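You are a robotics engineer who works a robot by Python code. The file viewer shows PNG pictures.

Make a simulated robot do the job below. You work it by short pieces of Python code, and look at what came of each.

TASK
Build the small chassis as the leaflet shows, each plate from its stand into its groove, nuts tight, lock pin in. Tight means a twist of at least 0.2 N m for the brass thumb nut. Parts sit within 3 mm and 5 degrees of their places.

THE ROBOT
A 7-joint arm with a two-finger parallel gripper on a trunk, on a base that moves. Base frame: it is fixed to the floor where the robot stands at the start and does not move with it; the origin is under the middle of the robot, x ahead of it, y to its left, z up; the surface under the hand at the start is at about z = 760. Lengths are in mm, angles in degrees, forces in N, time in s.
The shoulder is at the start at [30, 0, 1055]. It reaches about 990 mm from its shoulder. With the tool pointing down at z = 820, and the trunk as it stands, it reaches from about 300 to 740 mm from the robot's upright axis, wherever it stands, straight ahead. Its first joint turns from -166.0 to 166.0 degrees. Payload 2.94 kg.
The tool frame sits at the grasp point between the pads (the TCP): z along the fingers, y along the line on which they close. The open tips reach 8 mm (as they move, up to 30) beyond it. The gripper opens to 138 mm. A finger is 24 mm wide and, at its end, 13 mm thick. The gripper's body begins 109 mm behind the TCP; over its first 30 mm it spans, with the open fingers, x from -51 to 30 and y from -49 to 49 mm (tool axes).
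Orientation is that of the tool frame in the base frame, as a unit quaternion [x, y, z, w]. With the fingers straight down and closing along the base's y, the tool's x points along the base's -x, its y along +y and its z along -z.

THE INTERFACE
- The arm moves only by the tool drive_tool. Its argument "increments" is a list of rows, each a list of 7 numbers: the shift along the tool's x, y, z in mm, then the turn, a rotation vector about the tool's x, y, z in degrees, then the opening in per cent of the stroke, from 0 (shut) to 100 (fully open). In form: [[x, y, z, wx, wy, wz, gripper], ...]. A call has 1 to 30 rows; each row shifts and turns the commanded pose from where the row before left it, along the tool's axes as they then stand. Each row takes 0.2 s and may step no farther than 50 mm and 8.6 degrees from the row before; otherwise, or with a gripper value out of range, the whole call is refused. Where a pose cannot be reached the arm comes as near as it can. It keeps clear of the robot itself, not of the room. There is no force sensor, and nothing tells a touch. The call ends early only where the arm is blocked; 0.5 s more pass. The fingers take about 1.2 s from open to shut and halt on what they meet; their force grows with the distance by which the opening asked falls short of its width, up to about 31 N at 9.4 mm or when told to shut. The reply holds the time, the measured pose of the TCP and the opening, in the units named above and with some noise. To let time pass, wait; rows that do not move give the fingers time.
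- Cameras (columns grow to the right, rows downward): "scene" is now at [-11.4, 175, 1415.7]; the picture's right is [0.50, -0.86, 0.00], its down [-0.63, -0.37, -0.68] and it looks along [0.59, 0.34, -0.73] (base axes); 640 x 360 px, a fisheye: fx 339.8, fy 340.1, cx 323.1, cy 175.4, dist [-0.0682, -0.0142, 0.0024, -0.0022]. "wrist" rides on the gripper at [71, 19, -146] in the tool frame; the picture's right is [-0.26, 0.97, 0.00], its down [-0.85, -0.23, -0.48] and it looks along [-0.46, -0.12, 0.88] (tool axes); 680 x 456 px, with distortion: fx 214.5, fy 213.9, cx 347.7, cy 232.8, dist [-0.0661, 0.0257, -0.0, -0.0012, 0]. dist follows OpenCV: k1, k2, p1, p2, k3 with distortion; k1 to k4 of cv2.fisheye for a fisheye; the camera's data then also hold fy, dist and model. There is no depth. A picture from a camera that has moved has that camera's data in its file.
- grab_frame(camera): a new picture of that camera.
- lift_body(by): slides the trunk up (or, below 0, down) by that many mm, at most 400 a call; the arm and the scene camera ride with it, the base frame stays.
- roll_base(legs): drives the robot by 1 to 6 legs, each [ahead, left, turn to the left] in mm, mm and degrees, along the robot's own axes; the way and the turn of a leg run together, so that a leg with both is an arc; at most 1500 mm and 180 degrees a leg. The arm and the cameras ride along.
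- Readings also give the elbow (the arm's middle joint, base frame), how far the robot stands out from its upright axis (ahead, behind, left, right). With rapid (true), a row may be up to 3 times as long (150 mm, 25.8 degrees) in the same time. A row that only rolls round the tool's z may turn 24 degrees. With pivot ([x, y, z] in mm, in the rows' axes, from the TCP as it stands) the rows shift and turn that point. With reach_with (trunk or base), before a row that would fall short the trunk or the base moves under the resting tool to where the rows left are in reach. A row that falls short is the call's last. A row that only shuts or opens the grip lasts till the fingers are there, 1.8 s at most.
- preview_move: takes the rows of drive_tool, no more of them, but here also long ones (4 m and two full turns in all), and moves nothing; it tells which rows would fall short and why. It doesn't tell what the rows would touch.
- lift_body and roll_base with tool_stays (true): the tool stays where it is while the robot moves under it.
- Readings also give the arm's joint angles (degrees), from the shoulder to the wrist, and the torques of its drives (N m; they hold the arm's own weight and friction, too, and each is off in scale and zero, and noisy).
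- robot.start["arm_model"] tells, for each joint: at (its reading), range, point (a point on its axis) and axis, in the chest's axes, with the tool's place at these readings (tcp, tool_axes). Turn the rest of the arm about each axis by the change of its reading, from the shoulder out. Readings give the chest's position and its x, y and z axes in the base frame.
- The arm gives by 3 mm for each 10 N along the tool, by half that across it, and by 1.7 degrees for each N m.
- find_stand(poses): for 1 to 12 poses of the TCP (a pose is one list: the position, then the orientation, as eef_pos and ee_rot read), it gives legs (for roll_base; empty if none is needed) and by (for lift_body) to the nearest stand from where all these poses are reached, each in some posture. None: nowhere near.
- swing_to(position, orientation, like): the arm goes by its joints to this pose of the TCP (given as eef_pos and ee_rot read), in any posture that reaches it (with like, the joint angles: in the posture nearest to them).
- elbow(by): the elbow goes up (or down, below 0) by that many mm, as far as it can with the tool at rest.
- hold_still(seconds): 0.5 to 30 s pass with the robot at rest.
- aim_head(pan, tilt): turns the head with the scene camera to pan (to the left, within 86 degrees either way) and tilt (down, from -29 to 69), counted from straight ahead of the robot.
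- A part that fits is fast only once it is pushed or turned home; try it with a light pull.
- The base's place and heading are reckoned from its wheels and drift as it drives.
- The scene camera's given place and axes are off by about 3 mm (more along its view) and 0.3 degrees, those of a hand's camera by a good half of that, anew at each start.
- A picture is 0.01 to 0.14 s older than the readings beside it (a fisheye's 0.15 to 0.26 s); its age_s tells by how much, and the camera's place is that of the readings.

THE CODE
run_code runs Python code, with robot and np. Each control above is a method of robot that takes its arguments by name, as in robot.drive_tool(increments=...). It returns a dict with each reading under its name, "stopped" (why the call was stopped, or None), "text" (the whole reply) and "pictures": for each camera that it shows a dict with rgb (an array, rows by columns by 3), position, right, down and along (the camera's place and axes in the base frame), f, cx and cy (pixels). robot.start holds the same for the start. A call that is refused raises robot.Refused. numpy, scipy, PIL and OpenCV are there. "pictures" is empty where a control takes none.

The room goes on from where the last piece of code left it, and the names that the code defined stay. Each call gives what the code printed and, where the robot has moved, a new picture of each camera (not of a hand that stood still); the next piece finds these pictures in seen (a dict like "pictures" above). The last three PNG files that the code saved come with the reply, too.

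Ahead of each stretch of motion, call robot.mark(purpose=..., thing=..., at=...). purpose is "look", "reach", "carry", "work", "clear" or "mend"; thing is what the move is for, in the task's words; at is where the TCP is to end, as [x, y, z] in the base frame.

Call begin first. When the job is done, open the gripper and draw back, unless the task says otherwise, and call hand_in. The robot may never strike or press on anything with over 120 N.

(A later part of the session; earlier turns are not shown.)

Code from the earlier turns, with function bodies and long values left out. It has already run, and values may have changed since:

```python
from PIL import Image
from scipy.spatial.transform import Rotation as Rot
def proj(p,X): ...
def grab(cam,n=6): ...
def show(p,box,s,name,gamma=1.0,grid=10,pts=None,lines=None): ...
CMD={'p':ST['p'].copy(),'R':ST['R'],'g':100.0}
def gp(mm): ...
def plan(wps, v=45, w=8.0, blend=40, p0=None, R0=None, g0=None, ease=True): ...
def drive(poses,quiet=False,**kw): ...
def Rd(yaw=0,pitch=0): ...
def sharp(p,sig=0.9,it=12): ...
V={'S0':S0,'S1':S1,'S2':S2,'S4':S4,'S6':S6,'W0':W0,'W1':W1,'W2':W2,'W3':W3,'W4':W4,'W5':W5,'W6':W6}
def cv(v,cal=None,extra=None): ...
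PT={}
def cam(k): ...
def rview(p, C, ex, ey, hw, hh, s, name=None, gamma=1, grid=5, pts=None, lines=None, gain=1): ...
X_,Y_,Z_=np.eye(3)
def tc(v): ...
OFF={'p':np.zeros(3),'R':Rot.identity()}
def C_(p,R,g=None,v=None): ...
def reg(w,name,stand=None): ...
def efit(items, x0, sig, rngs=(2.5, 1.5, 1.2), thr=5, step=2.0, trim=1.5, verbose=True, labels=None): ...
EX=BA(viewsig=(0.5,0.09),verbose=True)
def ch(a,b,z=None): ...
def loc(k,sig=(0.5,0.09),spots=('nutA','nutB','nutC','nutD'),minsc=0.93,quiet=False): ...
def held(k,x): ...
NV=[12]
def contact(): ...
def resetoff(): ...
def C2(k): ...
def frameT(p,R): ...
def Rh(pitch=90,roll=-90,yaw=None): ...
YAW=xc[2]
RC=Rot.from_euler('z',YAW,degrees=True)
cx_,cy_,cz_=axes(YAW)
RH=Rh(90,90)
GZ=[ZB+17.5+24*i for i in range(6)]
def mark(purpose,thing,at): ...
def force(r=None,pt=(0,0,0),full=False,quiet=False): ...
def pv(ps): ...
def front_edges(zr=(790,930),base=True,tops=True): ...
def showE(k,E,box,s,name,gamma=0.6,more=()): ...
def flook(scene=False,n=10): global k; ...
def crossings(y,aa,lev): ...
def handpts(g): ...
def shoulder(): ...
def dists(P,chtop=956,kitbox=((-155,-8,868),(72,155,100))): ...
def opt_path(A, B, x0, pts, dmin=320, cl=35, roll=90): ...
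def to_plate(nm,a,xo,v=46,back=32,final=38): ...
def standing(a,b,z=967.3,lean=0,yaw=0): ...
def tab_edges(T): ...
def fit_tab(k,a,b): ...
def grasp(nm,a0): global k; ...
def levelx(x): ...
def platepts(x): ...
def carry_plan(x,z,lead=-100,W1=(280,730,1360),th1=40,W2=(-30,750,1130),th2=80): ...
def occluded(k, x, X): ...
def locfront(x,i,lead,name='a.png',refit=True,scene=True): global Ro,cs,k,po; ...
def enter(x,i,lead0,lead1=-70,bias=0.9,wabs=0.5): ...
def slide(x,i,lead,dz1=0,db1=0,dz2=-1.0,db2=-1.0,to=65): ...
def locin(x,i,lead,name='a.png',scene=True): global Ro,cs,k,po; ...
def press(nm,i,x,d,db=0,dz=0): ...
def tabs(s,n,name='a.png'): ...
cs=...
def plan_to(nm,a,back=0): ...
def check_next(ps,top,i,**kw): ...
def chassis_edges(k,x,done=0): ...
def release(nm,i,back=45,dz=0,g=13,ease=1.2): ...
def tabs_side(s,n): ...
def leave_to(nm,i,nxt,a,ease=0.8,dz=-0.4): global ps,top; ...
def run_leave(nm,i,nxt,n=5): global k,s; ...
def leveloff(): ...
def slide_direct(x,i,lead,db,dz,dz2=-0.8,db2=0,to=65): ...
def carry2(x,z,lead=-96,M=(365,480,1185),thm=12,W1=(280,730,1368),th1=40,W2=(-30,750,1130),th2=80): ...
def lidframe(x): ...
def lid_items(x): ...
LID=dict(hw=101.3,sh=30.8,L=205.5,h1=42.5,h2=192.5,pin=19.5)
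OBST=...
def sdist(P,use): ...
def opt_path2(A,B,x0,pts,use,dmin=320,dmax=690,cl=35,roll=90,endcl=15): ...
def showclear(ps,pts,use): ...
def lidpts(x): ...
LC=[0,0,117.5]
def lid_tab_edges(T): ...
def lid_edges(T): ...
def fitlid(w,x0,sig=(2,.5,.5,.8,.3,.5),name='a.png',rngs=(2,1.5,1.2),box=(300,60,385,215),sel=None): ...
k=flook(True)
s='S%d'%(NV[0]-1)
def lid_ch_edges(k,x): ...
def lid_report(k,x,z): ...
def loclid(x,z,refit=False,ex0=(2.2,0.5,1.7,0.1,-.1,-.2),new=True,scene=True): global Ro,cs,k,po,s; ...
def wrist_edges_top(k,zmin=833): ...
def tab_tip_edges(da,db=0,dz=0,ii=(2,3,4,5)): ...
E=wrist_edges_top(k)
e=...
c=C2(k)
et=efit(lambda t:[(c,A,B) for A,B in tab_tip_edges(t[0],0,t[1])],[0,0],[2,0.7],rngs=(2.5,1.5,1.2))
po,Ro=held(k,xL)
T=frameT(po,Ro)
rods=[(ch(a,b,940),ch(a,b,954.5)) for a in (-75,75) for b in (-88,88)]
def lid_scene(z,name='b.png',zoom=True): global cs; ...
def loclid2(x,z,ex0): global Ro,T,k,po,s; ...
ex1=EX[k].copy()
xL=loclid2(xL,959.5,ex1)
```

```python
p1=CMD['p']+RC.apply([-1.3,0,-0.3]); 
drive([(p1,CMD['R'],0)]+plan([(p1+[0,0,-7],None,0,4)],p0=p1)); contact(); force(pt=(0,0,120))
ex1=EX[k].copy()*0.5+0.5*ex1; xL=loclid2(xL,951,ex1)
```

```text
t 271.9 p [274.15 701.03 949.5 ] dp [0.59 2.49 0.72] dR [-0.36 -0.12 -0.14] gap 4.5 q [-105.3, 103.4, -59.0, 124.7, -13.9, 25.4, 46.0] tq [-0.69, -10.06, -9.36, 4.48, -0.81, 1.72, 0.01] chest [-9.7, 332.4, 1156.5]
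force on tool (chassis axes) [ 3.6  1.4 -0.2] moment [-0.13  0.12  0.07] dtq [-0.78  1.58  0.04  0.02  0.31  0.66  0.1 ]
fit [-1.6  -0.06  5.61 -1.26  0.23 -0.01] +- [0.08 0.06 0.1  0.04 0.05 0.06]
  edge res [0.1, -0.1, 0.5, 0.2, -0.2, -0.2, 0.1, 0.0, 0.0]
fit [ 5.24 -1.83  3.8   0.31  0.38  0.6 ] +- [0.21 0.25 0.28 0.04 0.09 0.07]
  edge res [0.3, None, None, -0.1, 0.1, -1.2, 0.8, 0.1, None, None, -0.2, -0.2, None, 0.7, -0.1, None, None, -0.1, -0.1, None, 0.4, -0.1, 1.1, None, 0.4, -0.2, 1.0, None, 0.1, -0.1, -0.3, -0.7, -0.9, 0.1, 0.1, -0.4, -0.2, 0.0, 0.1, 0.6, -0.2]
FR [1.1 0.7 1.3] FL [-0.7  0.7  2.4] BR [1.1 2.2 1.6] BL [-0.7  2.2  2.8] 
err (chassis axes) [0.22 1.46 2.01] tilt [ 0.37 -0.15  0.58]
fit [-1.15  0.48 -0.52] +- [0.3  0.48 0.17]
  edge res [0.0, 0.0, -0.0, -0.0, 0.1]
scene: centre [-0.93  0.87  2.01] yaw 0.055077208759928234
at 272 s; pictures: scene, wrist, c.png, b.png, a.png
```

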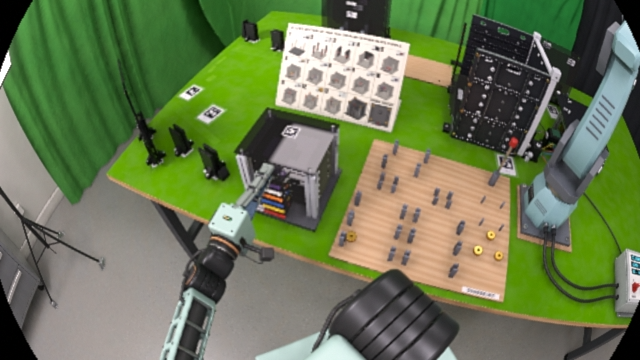

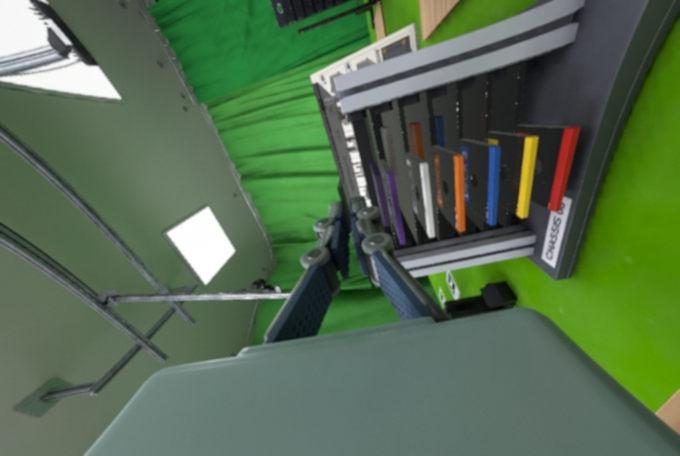

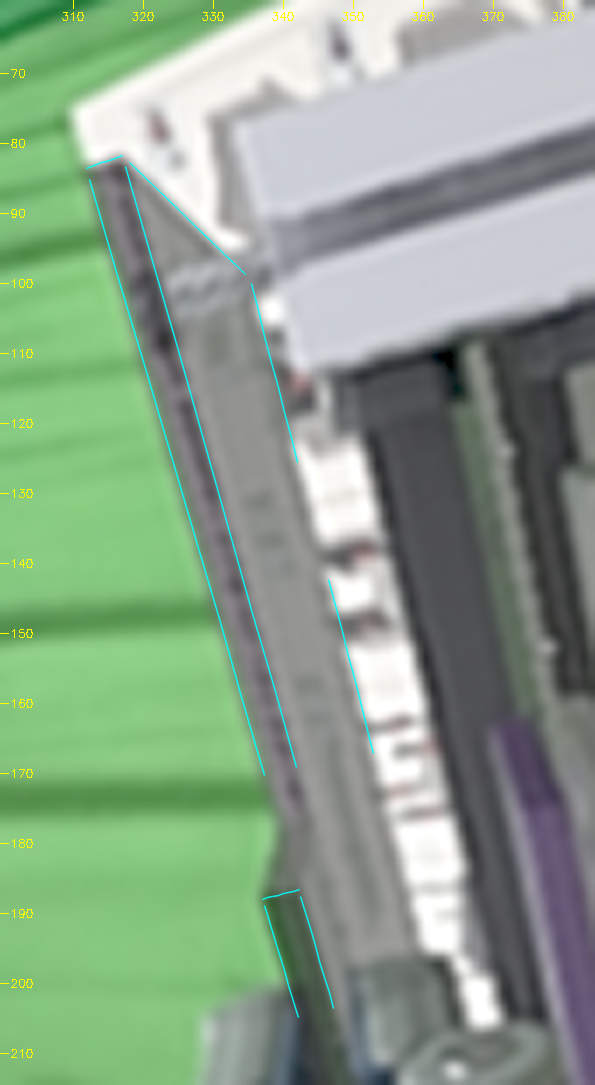

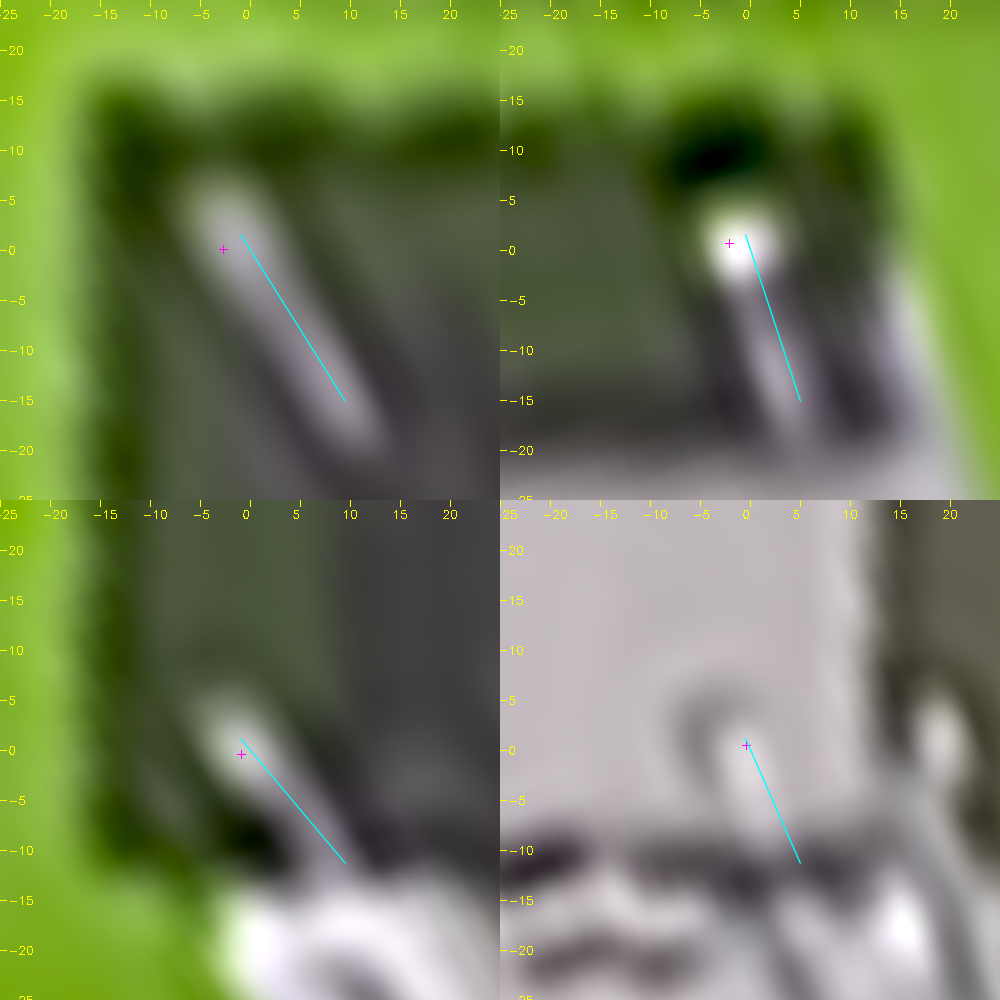

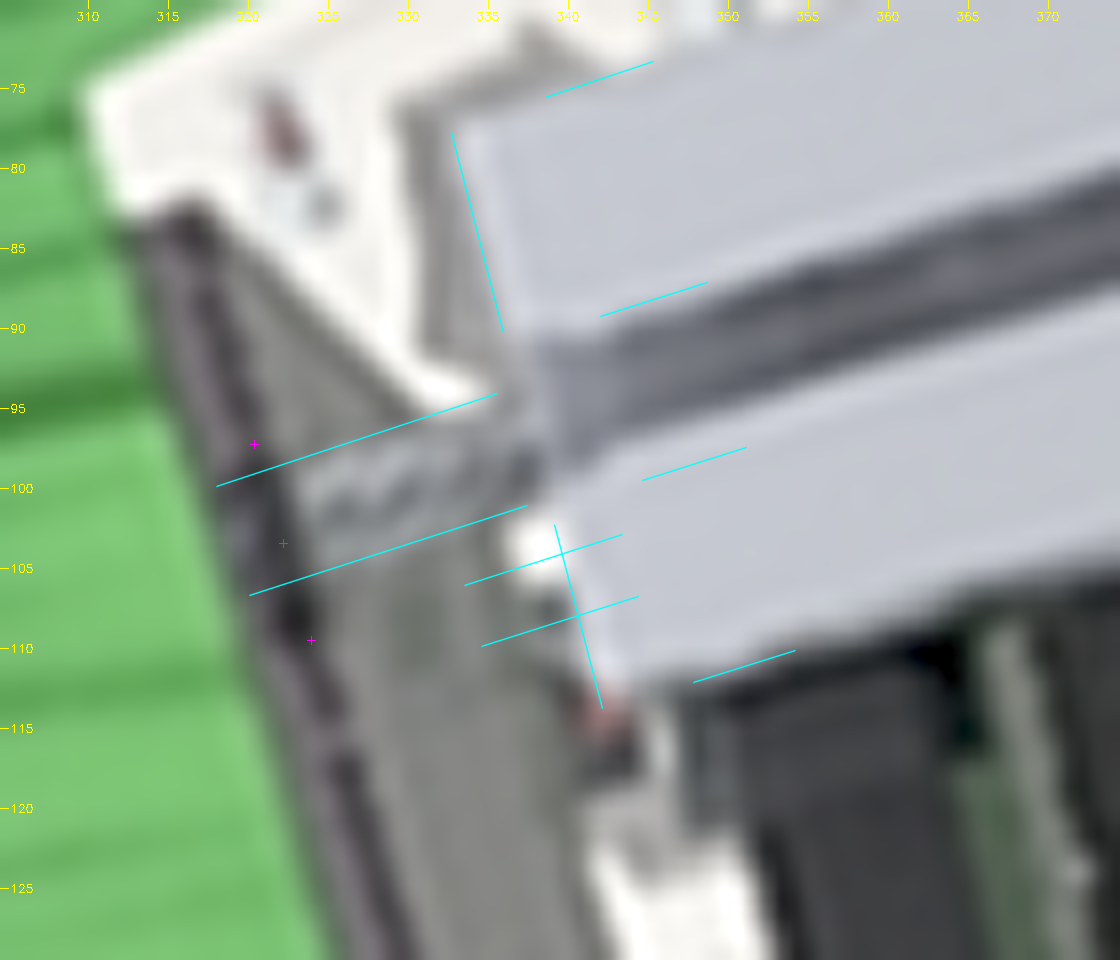

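```python
drive(plan([(CMD['p']+RC.apply([0.3,-0.5,-12.3]),None,0,5)])); contact(); force(pt=(0,0,60))
xL2=loclid2(xL,940.4,ex1)
```

```text
t 273.0 p [275.73 700.   937.2 ] dp [1.83 1.94 0.72] dR [-0.18 -0.4  -0.43] gap 4.5 q [-104.8, 104.8, -57.8, 123.0, -13.3, 26.6, 47.0] tq [-0.62, -10.55, -7.04, 2.64, -0.16, 0.47, 0.05] chest [-10.1, 332.0, 1156.7]
force on tool (chassis axes) [3.6 1.5 5.3] moment [-0.18  0.15  0.13] dtq [-0.71  1.06  2.31 -2.    0.96 -0.61  0.14]
fit [-1.62 -0.08  5.62 -1.05  0.22  0.13] +- [0.09 0.07 0.1  0.05 0.05 0.07]
  edge res [0.1, 0.4, 0.7, -0.2, 0.1, -0.1, None, -0.0, 0.5]
fit [ 5.56 -2.39  4.16  0.27  0.33  0.67] +- [0.2  0.26 0.3  0.04 0.1  0.08]
  edge res [0.1, None, None, -0.1, -0.1, None, 0.7, -0.0, None, None, -0.1, -0.1, None, 0.5, -0.1, None, None, 0.2, -0.2, 1.1, None, 0.2, -0.2, 1.1, None, -0.4, 0.0, -0.4, -0.8, 0.1, 0.1, -0.2, -0.2, 0.1, -0.0, 0.6, 0.3]
FR [ 2.1 -0.5  0.4] FL [ 0.9 -0.5  1.9] BR [2.1 0.5 2.6] BL [0.9 0.4 4.1] 
err (chassis axes) [ 1.5  -0.02  2.22] tilt [ 0.49 -0.83  0.36]
fit [-5.18 -1.56 -0.13] +- [0.34 0.58 0.22]
  edge res [0.0, -0.2, 0.0, -0.1, None]
scene: centre [-3.68 -1.84  2.22] yaw 0.23795702387447454
at 273 s; pictures: scene, wrist, c.png, b.png, a.png
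```

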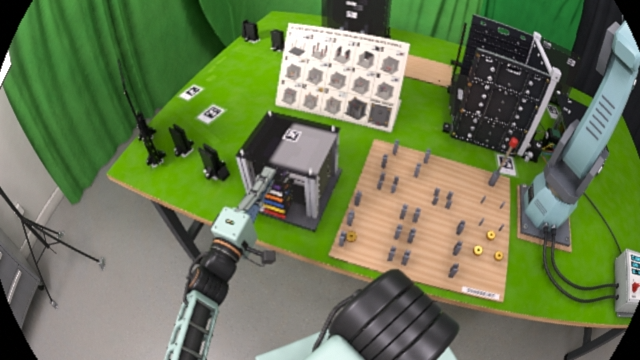

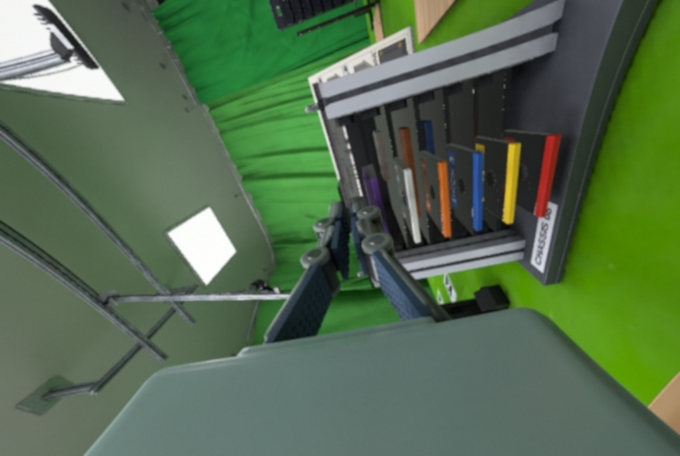

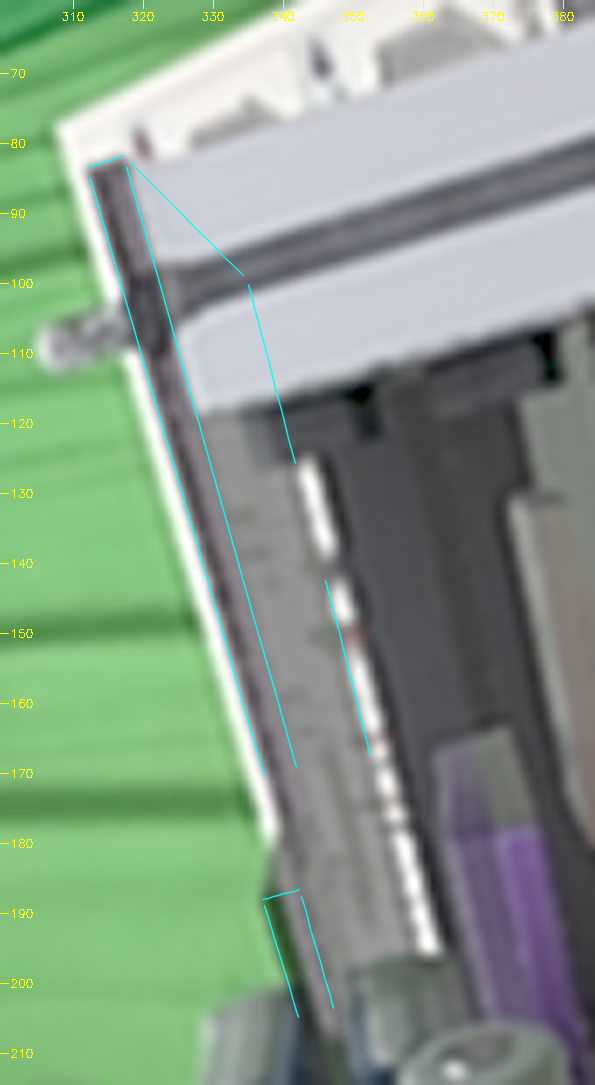

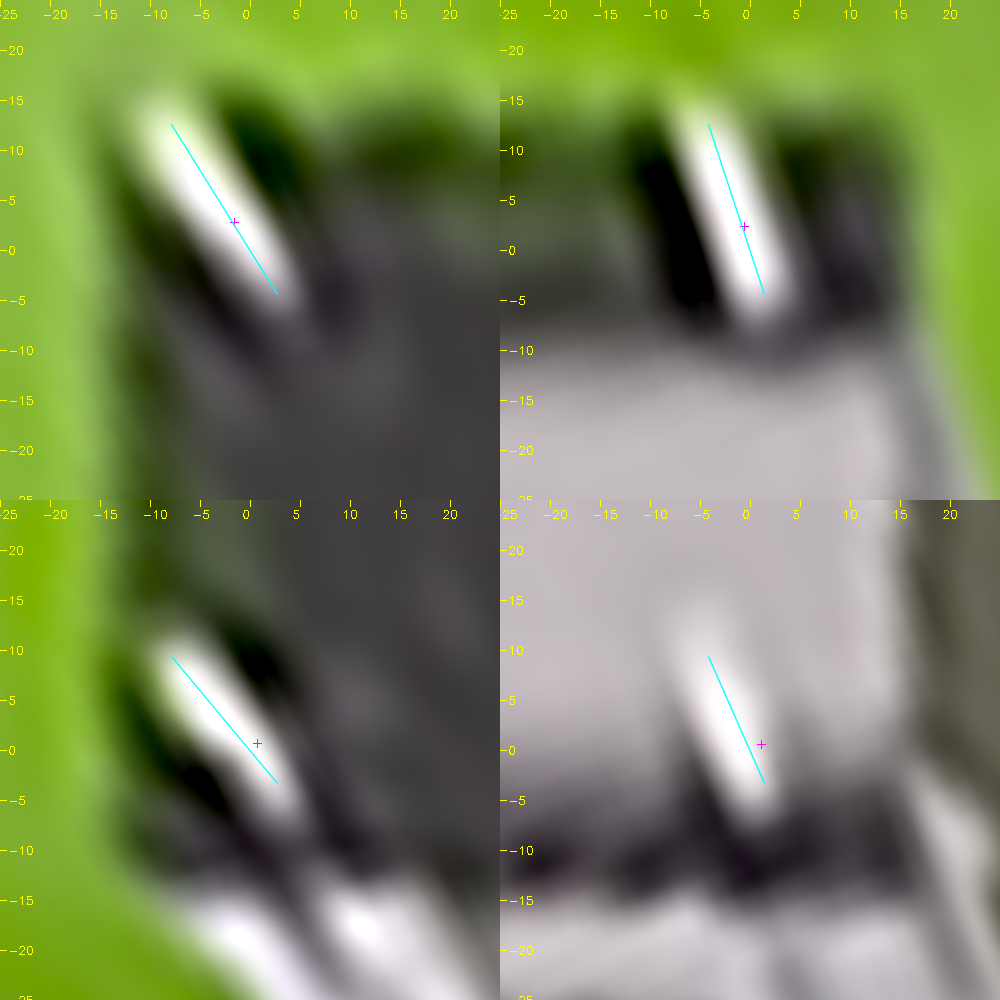

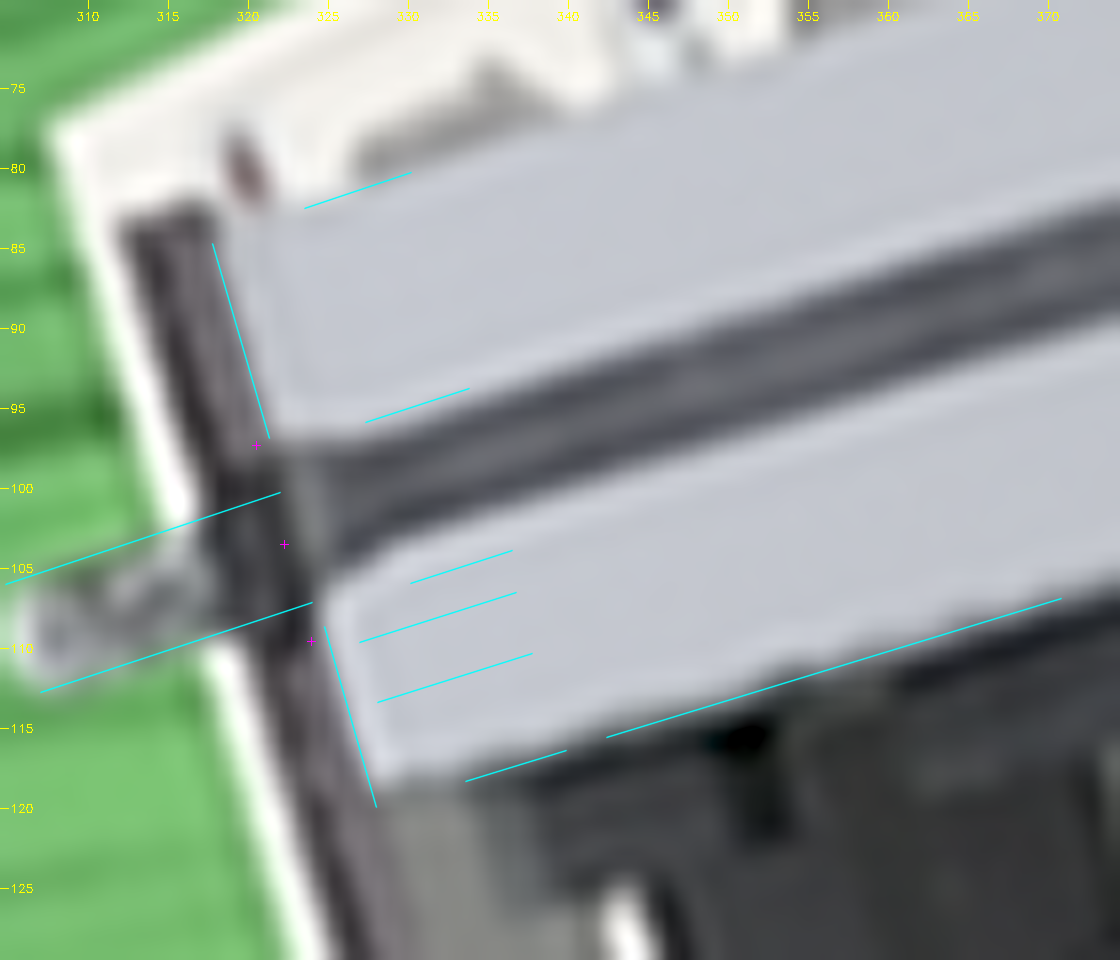

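```python
mark('clear','lid',ch(-170,0,942))
p0=CMD['p']+[0,0,1.0]; R=CMD['R']
drive([(p0,R,0),(p0,R,gp(11))]+plan([(p0-46*cx_,None,gp(11),18)],p0=p0,g0=gp(11)))
k=flook(True); s='S%d'%(NV[0]-1); EX[k]=np.array([3.5,-1,3,0.2,0.1,0.3])
E=wrist_edges_top(k); V[k].setdefault('cache',{})
EX[k]=efit(lambda e:[(c,A,B) for c in [cv(V[k],None,e)] for A,B in E+tab_tip_edges(0.8,0,1.2)],EX[k].copy(),np.repeat((1.5,0.2),3),rngs=(3,2,1.5,1.2),trim=1.0)
Tl=frameT(ch(-117.5,0,940.4),RH)
showE(k,E,(290,50,480,300),5,'a.png',0.6,more=lid_edges(Tl))
cs=C2(s); rview(sharp(cs,.9,12),ch(0,0,942.4),-cy_,cx_,125,135,4,'b.png',0.7,10,lines=[[ch(-88,-101.5,942.4),ch(88,-101.5,942.4),ch(88,101.5,942.4),ch(-88,101.5,942.4),ch(-88,-101.5,942.4)]])
tabs(s,6,'c.png')
```

```text
t 275.3 p [229.33 695.03 937.3 ] dp [ 1.31  0.44 -0.18] dR [ 0.09  0.24 -0.25] gap 10.8 q [-105.7, 93.8, -52.0, 123.7, -27.7, 35.4, 59.6] tq [0.2, -12.5, -8.81, 3.3, -0.68, 1.37, -0.09] chest [-9.6, 332.6, 1153.7]
fit [ 6.2  -3.15  4.4   0.2   0.33  0.63] +- [0.31 0.43 0.48 0.05 0.13 0.11]
  edge res [-0.0, None, None, 0.2, -0.1, None, 0.4, -0.1, 1.2, None, 0.1, -0.3, None, 0.3, -0.1, 1.1, None, 0.2, -0.2, 1.0, None, -0.1, -0.2, 0.9, None, -0.1, -0.2, -0.4, -0.7, -0.1, 0.2, -0.2, -0.1, 0.4, -0.1, 0.7, 0.2]
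[('red', np.float64(-118.8), np.float64(9.7)), ('yellow', np.float64(-119.4), np.float64(7.9)), ('blue', np.float64(-119.1), np.float64(6.8)), ('orange', np.float64(-118.9), np.float64(7.5)), ('white', np.float64(-118.7), np.float64(7.6)), ('purple', np.float64(-118.4), np.float64(7.6))]
at 275 s; pictures: scene, wrist, a.png, b.png, c.png
```

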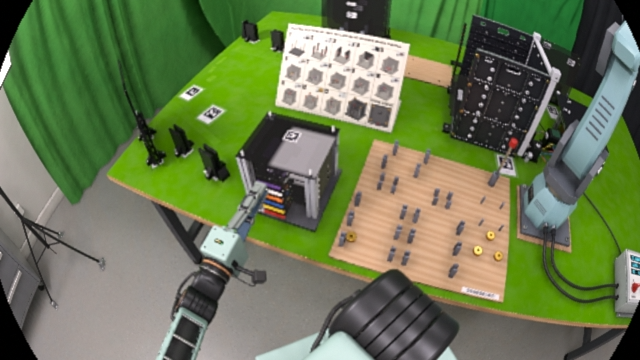

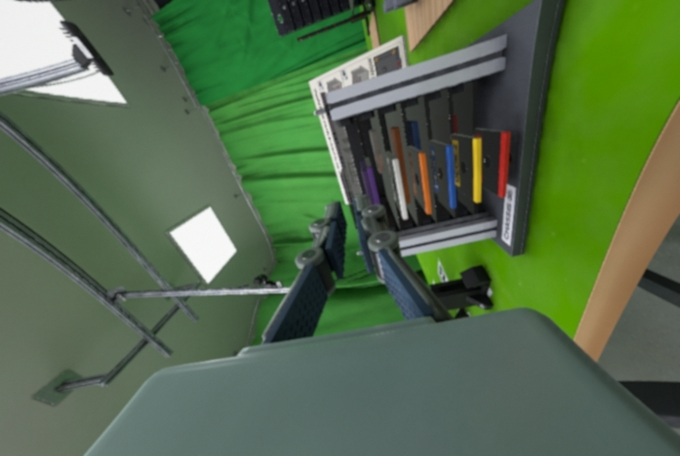

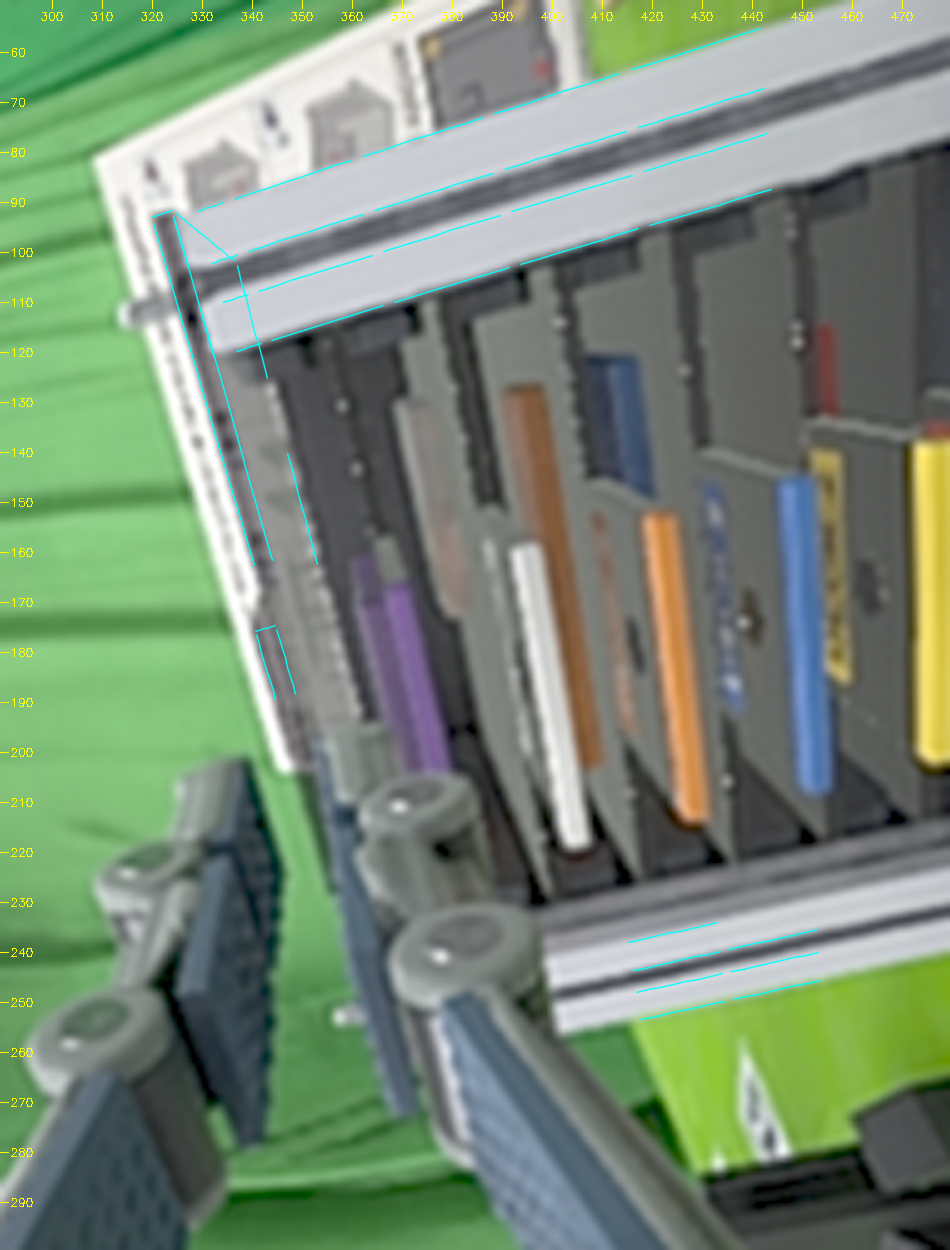

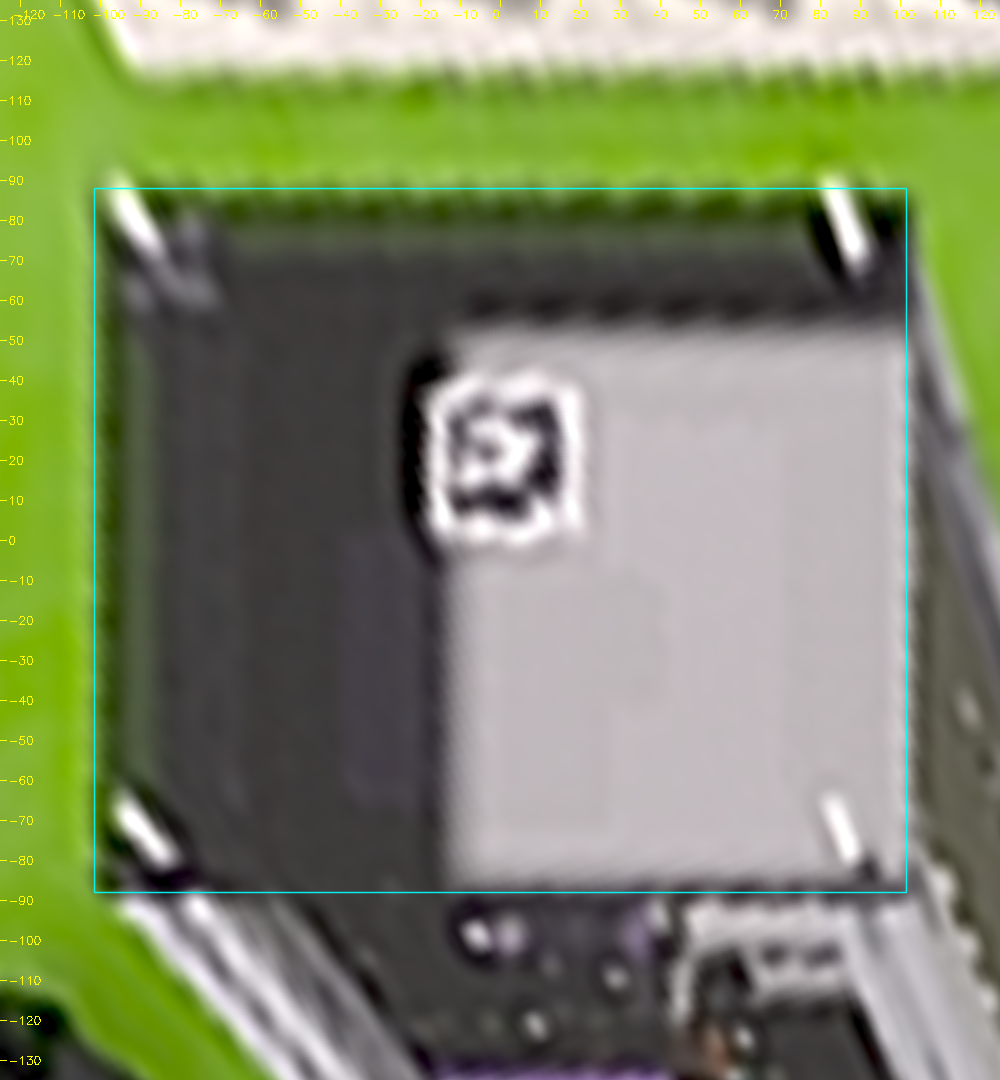

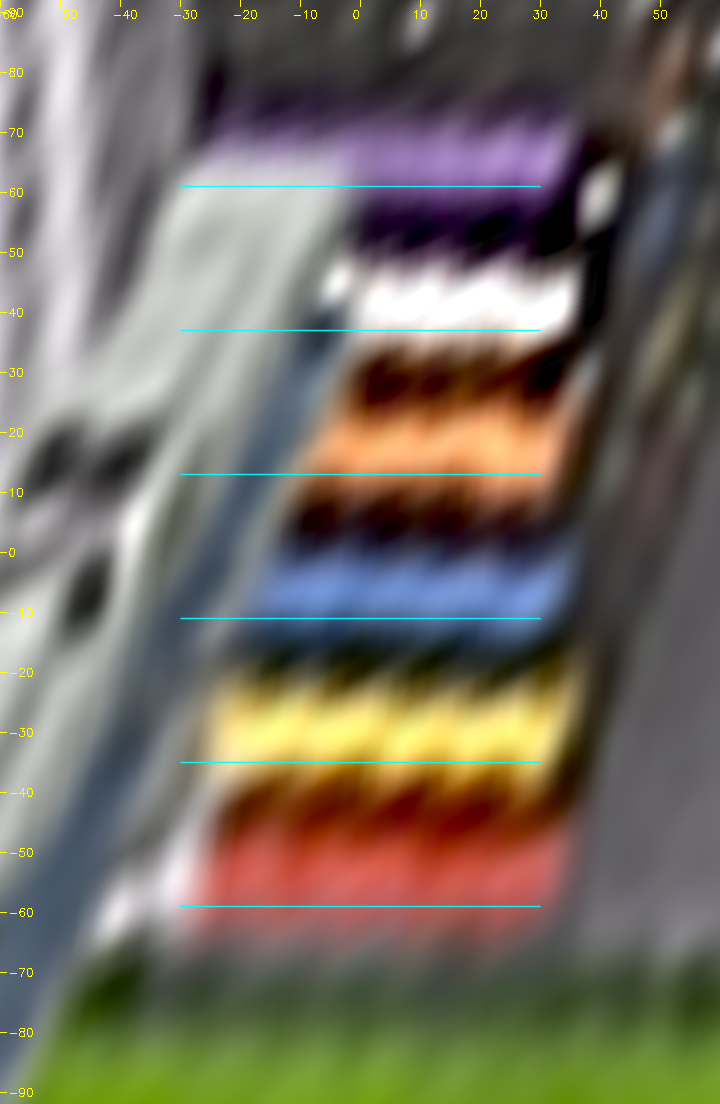

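```python
NUT={n:PT['nut'+n].copy() for n in 'ABCD'}; print(NUT)
cands=[]
for n in V:
    if n[0]!='W' or n not in EX: continue
    c=cam(n)
    for nm,X in NUT.items():
        v=X-c['position']; d=np.linalg.norm(v); uv=proj(c,X); h=np.hypot(*v[:2])
        if v@c['along']>0.5*d and 20<uv[0]<660 and 15<uv[1]<300: 
            sc=np.linalg.norm(proj(c,X+[0,0,-1])-uv); cands.append((round(sc,2),n,nm,round(d),round(np.degrees(np.arctan2(h,-v[2]))),uv.round()))
cands.sort(key=lambda t:-t[0]); print(cands[:16])
ims=[]
for _,n,nm,_,_,_ in cands[:15]:
    c=cam(n); v=NUT[nm]-c['position']; ex=np.cross(v,cz_); ex/=np.linalg.norm(ex); ey=np.cross(ex,v); ey/=np.linalg.norm(ey)
    ims.append(rview(sharp(c,.9,12),NUT[nm]-[0,0,6],ex,ey,24,24,7,None,0.7,10))
Image.fromarray(np.vstack([np.hstack(ims[i:i+5]) for i in (0,5,10)])).save('a.png')
```

```text
{'A': array([396.45, 173.37, 784.03]), 'B': array([456.82, 143.46, 784.38]), 'C': array([401.4 , 108.46, 783.85]), 'D': array([311.  , 500.64, 784.57])}
[(np.float64(1.22), 'W19', 'A', 556, 57, array([ 20., 177.])), (np.float64(1.14), 'W14', 'D', 442, 47, array([71., 94.])), (np.float64(1.02), 'W24', 'A', 713, 65, array([ 23., 282.])), (np.float64(0.99), 'W42', 'D', 382, 41, array([128.,  51.])), (np.float64(0.98), 'W19', 'B', 583, 59, array([ 44., 219.])), (np.float64(0.98), 'W48', 'C', 619, 61, array([ 40., 240.])), (np.float64(0.81), 'W48', 'A', 563, 58, array([ 75., 231.])), (np.float64(0.77), 'W13', 'C', 838, 58, array([ 27., 190.])), (np.float64(0.75), 'W30', 'C', 617, 61, array([ 82., 266.])), (np.float64(0.73), 'W48', 'B', 598, 60, array([ 88., 263.])), (np.float64(0.67), 'W41', 'D', 417, 36, array([162.,  62.])), (np.float64(0.66), 'W11', 'C', 856, 56, array([ 43., 187.])), (np.float64(0.66), 'W13', 'A', 784, 55, array([ 55.,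 183.])), (np.float64(0.65), 'W30', 'A', 562, 58, array([112., 258.])), (np.float64(0.65), 'W38', 'C', 813, 59, array([ 56., 229.])), (np.float64(0.64), 'W12', 'C', 855, 56, array([ 48., 186.]))]
at 275 s; pictures: a.png
```

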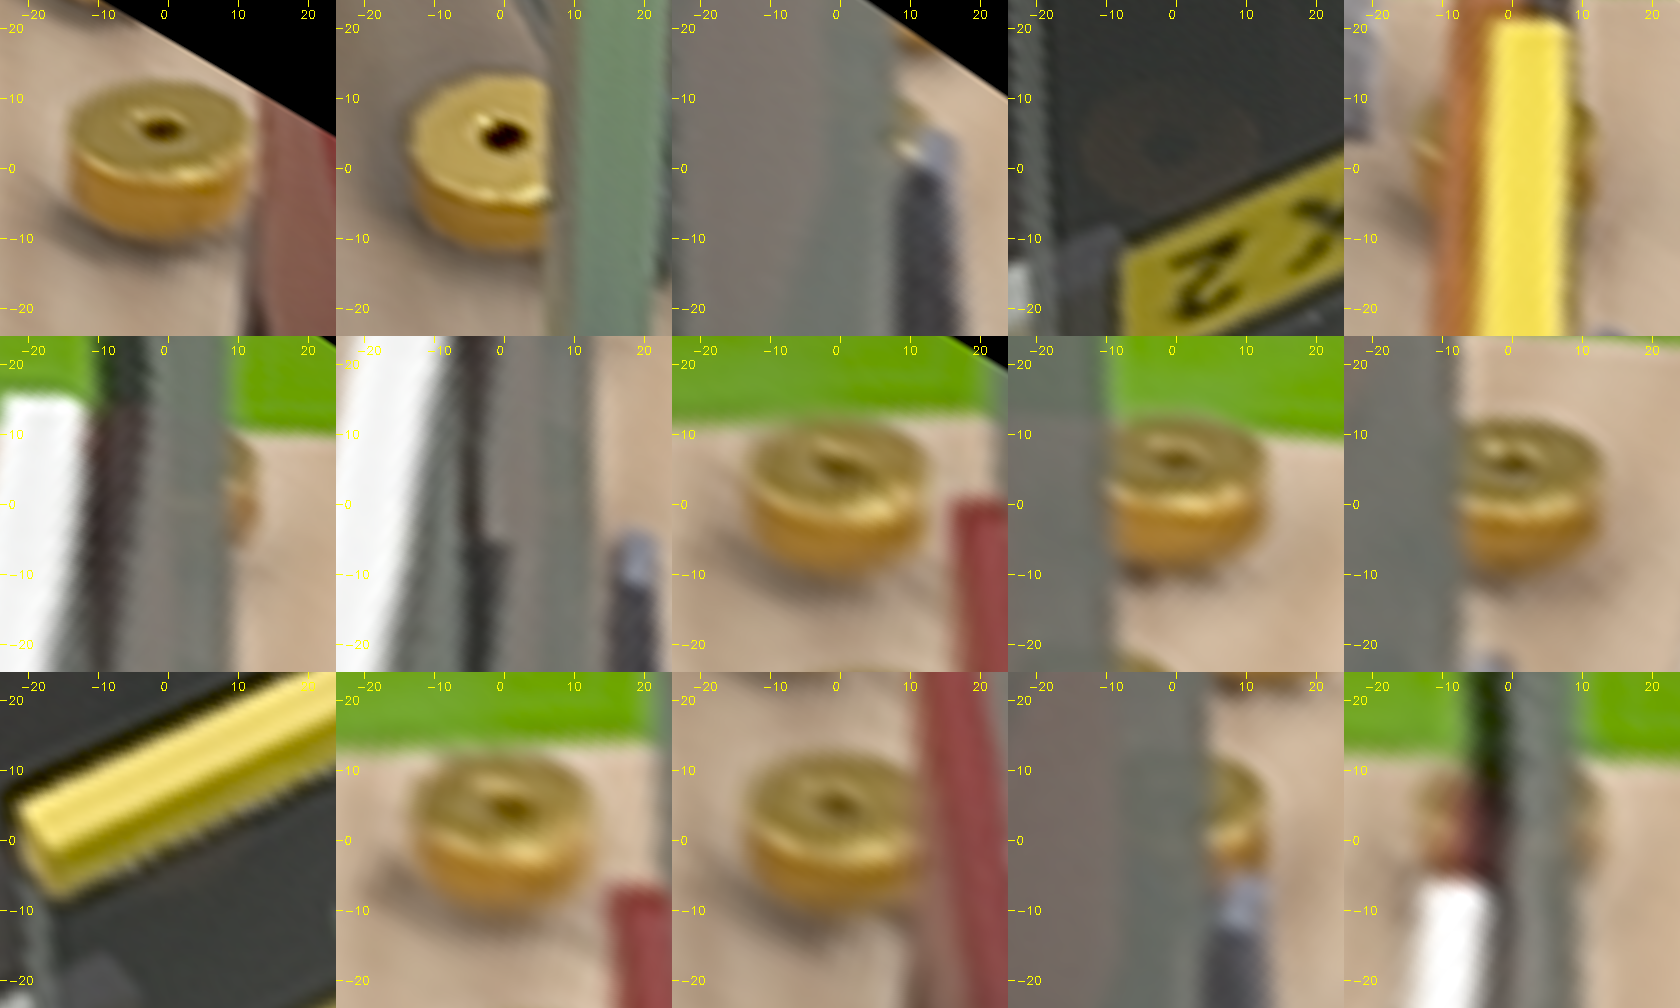

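```python
ims=[]
for n in ['W93','W94','W105','W80']:
    for z in (770,805):
        ims.append(rview(sharp(cam(n),.9,10),np.r_[NUT['D'][:2],z],X_,Y_,45,45,4.4,None,0.7,10,pts=[NUT['D']]))
Image.fromarray(np.vstack([np.hstack(ims[0::2]),np.hstack(ims[1::2])])).save('a.png')
gs=[(n,V[n].get('gap')) for n in V if n[0]=='W']; print(gs[:45])
sel=[n for n,g in gs if g and 20<g<28][:2]+[n for n,g in gs if g and 33<g<60][:2]
Image.fromarray(np.hstack([rview(sharp(tc(V[n]),.9,8),np.array([12,0,10.]),Y_,cz_,45,35,4.5,None,0.6,5) for n in sel])).save('b.png'); print([(n,V[n]['gap']) for n in sel])
rview(sharp(cam('W100'),.9,10),[430,150,784],X_,Y_,130,90,5,'c.png',0.7,20)
```

```text
[('W0', None), ('W1', None), ('W2', None), ('W3', 138.1), ('W4', 138.1), ('W5', 74.1), ('W6', 41.9), ('W7', 37.8), ('W8', 24.0), ('W9', 24.0), ('W10', 24.0), ('W11', 24.0), ('W12', 24.0), ('W13', 24.0), ('W14', 24.0), ('W15', 40.5), ('W16', 24.2), ('W17', 24.2), ('W18', 24.2), ('W19', 24.2), ('W20', 40.3), ('W21', 24.0), ('W22', 24.0), ('W23', 24.0), ('W24', 24.0), ('W25', 40.2), ('W26', 23.9), ('W27', 23.9), ('W28', 23.9), ('W29', 23.9), ('W30', 23.9), ('W31', 40.3), ('W32', 33.1), ('W33', 22.0), ('W34', 22.0), ('W35', 22.0), ('W36', 22.0), ('W37', 22.0), ('W38', 22.0), ('W39', 22.0), ('W40', 22.0), ('W41', 38.3), ('W42', 22.1), ('W43', 22.1), ('W44', 22.1)]
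[('W8', 24.0), ('W9', 24.0), ('W6', 41.9), ('W7', 37.8)]
at 275 s; pictures: a.png, b.png, c.png
```

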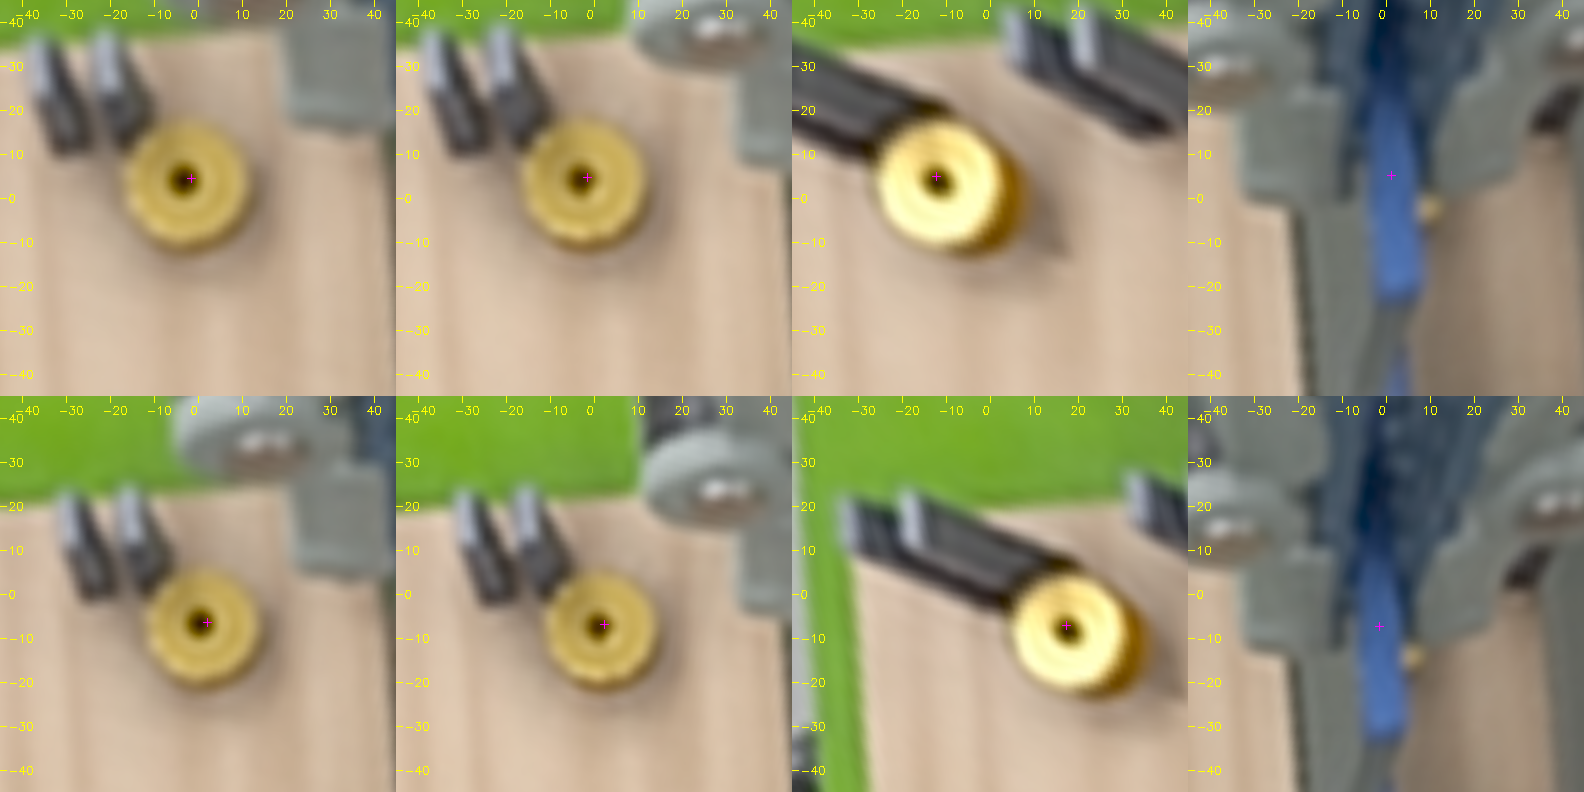

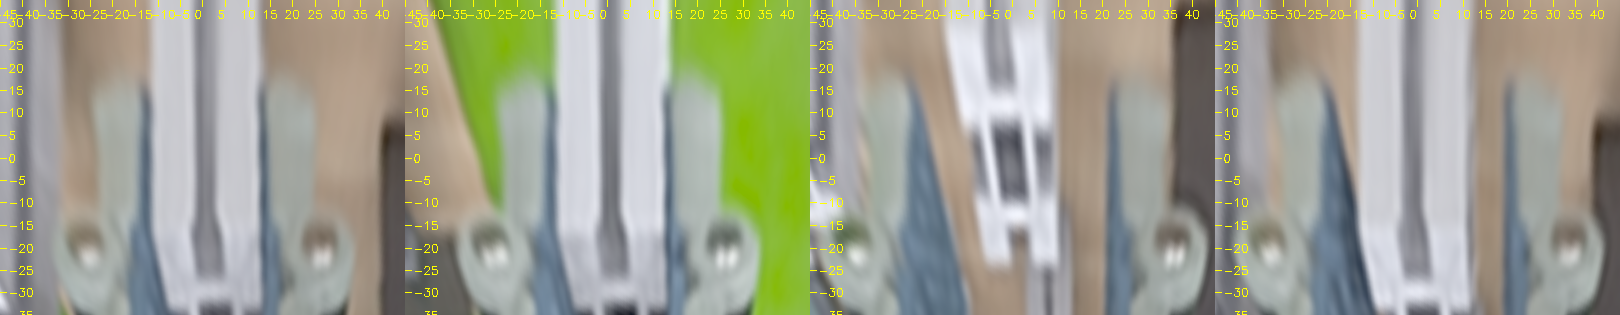

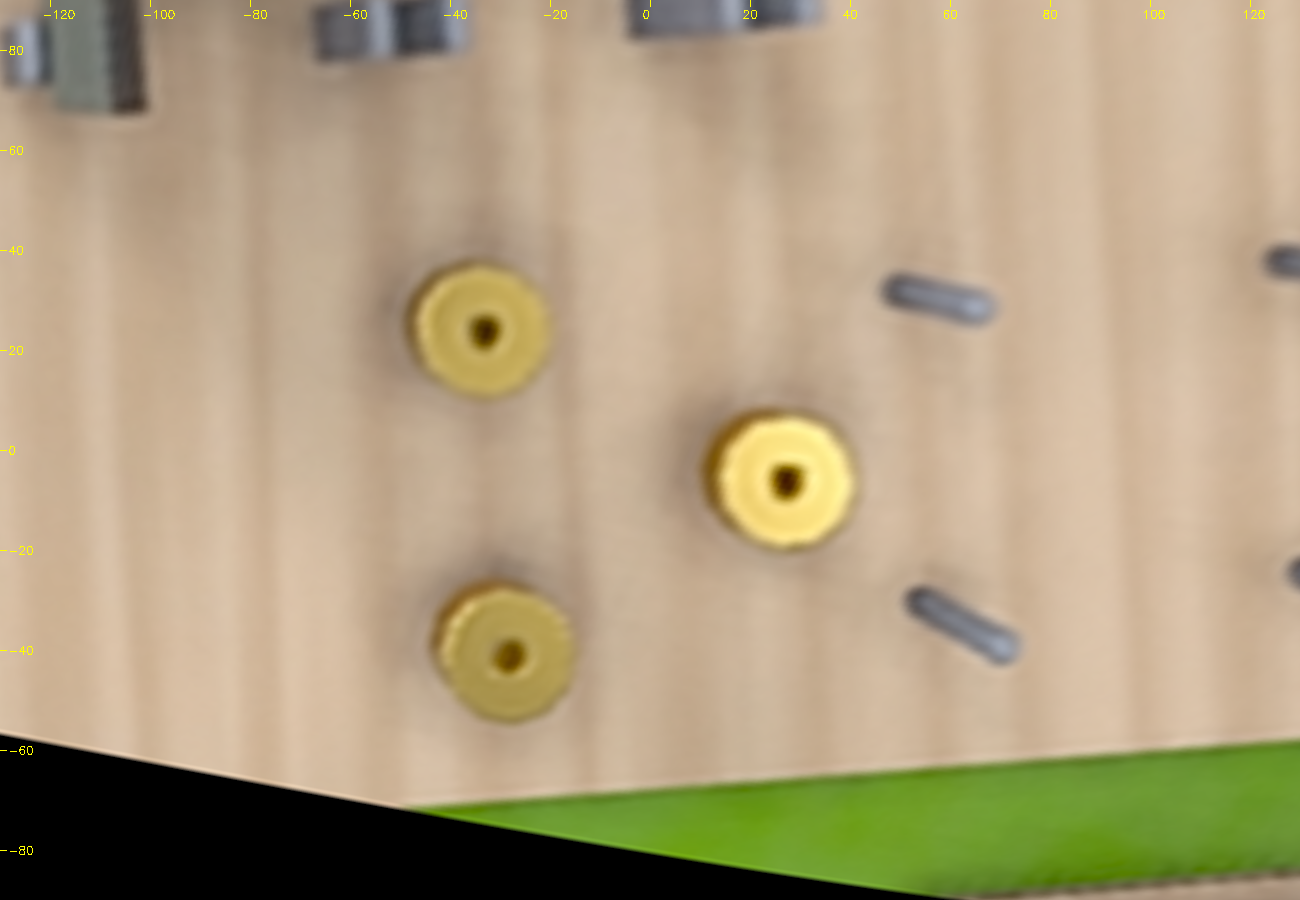

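```python
OBST[0]=('ch',np.array([-17,0,(957+763)/2]),np.array([106,102,(957-763)/2]))
resetoff(); OFF['p']=np.array([-0.8,0.5,-0.3])
ND=np.array([310.2,500.4,784.2]); yawD=158; hov=np.r_[ND[:2],840]
A=(CMD['p'],90); B=(hov+[0,0,60],0)
xo,f=opt_path2(A,B,[215,700,990,60,270,590,1010,18],handpts(gp(34)),[0,5],dmin=315); print(xo,f)
def Ry(pitch,yaw): return Rh(pitch,90)*Rot.from_euler('z',-(yaw-YAW-90),degrees=True)
print((Ry(0,158)*Rd(158).inv()).magnitude())
wps=[(xo[:3],Ry(xo[3],105),gp(25)),(xo[4:7],Ry(xo[7],135),gp(34)),C_(B[0],Rd(yawD),gp(34)),C_(hov,Rd(yawD),gp(34),25)]
ps=plan(wps,v=46,w=7.8,blend=[40,40,25]); print(len(ps),pv(ps+[C_(np.r_[ND[:2],802],Rd(yawD),gp(34))])); showclear(ps,handpts(gp(34)),[0,5])
```

```text
[ 196.4   702.42 1025.71   39.45  282.24  564.84 1012.31    9.92] 15.77014535609677
5.551115123125783e-17
19 OK
[226. 695. 944.] 88 [ 25. 129.]
[221. 696. 957.] 80 [ 30. 141.]
[217. 697. 969.] 73 [ 37. 150.]
[212. 699. 982.] 65 [ 45. 160.]
[207. 700. 995.] 58 [ 54. 171.]
[ 203.  701. 1008.] 50 [ 63. 184.]
[ 202.  698. 1018.] 43 [ 69. 192.]
[ 208.  685. 1023.] 36 [ 67. 191.]
[ 221.  662. 1022.] 31 [ 58. 181.]
[ 237.  637. 1019.] 25 [ 48. 174.]
[ 253.  611. 1017.] 20 [ 40. 169.]
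[ 269.  586. 1014.] 14 [ 32. 168.]
[ 283.  562. 1001.] 9 [ 22. 157.]
[293. 542. 972.] 6 [ 27. 129.]
[301. 521. 937.] 3 [39. 95.]
[309. 504. 904.] 0 [56. 63.]
[311. 500. 877.] 0 [46. 36.]
[311. 500. 853.] 0 [35. 12.]
[311. 500. 840.] 0 [35. -1.]
at 275 s; pictures: scene, wrist
```

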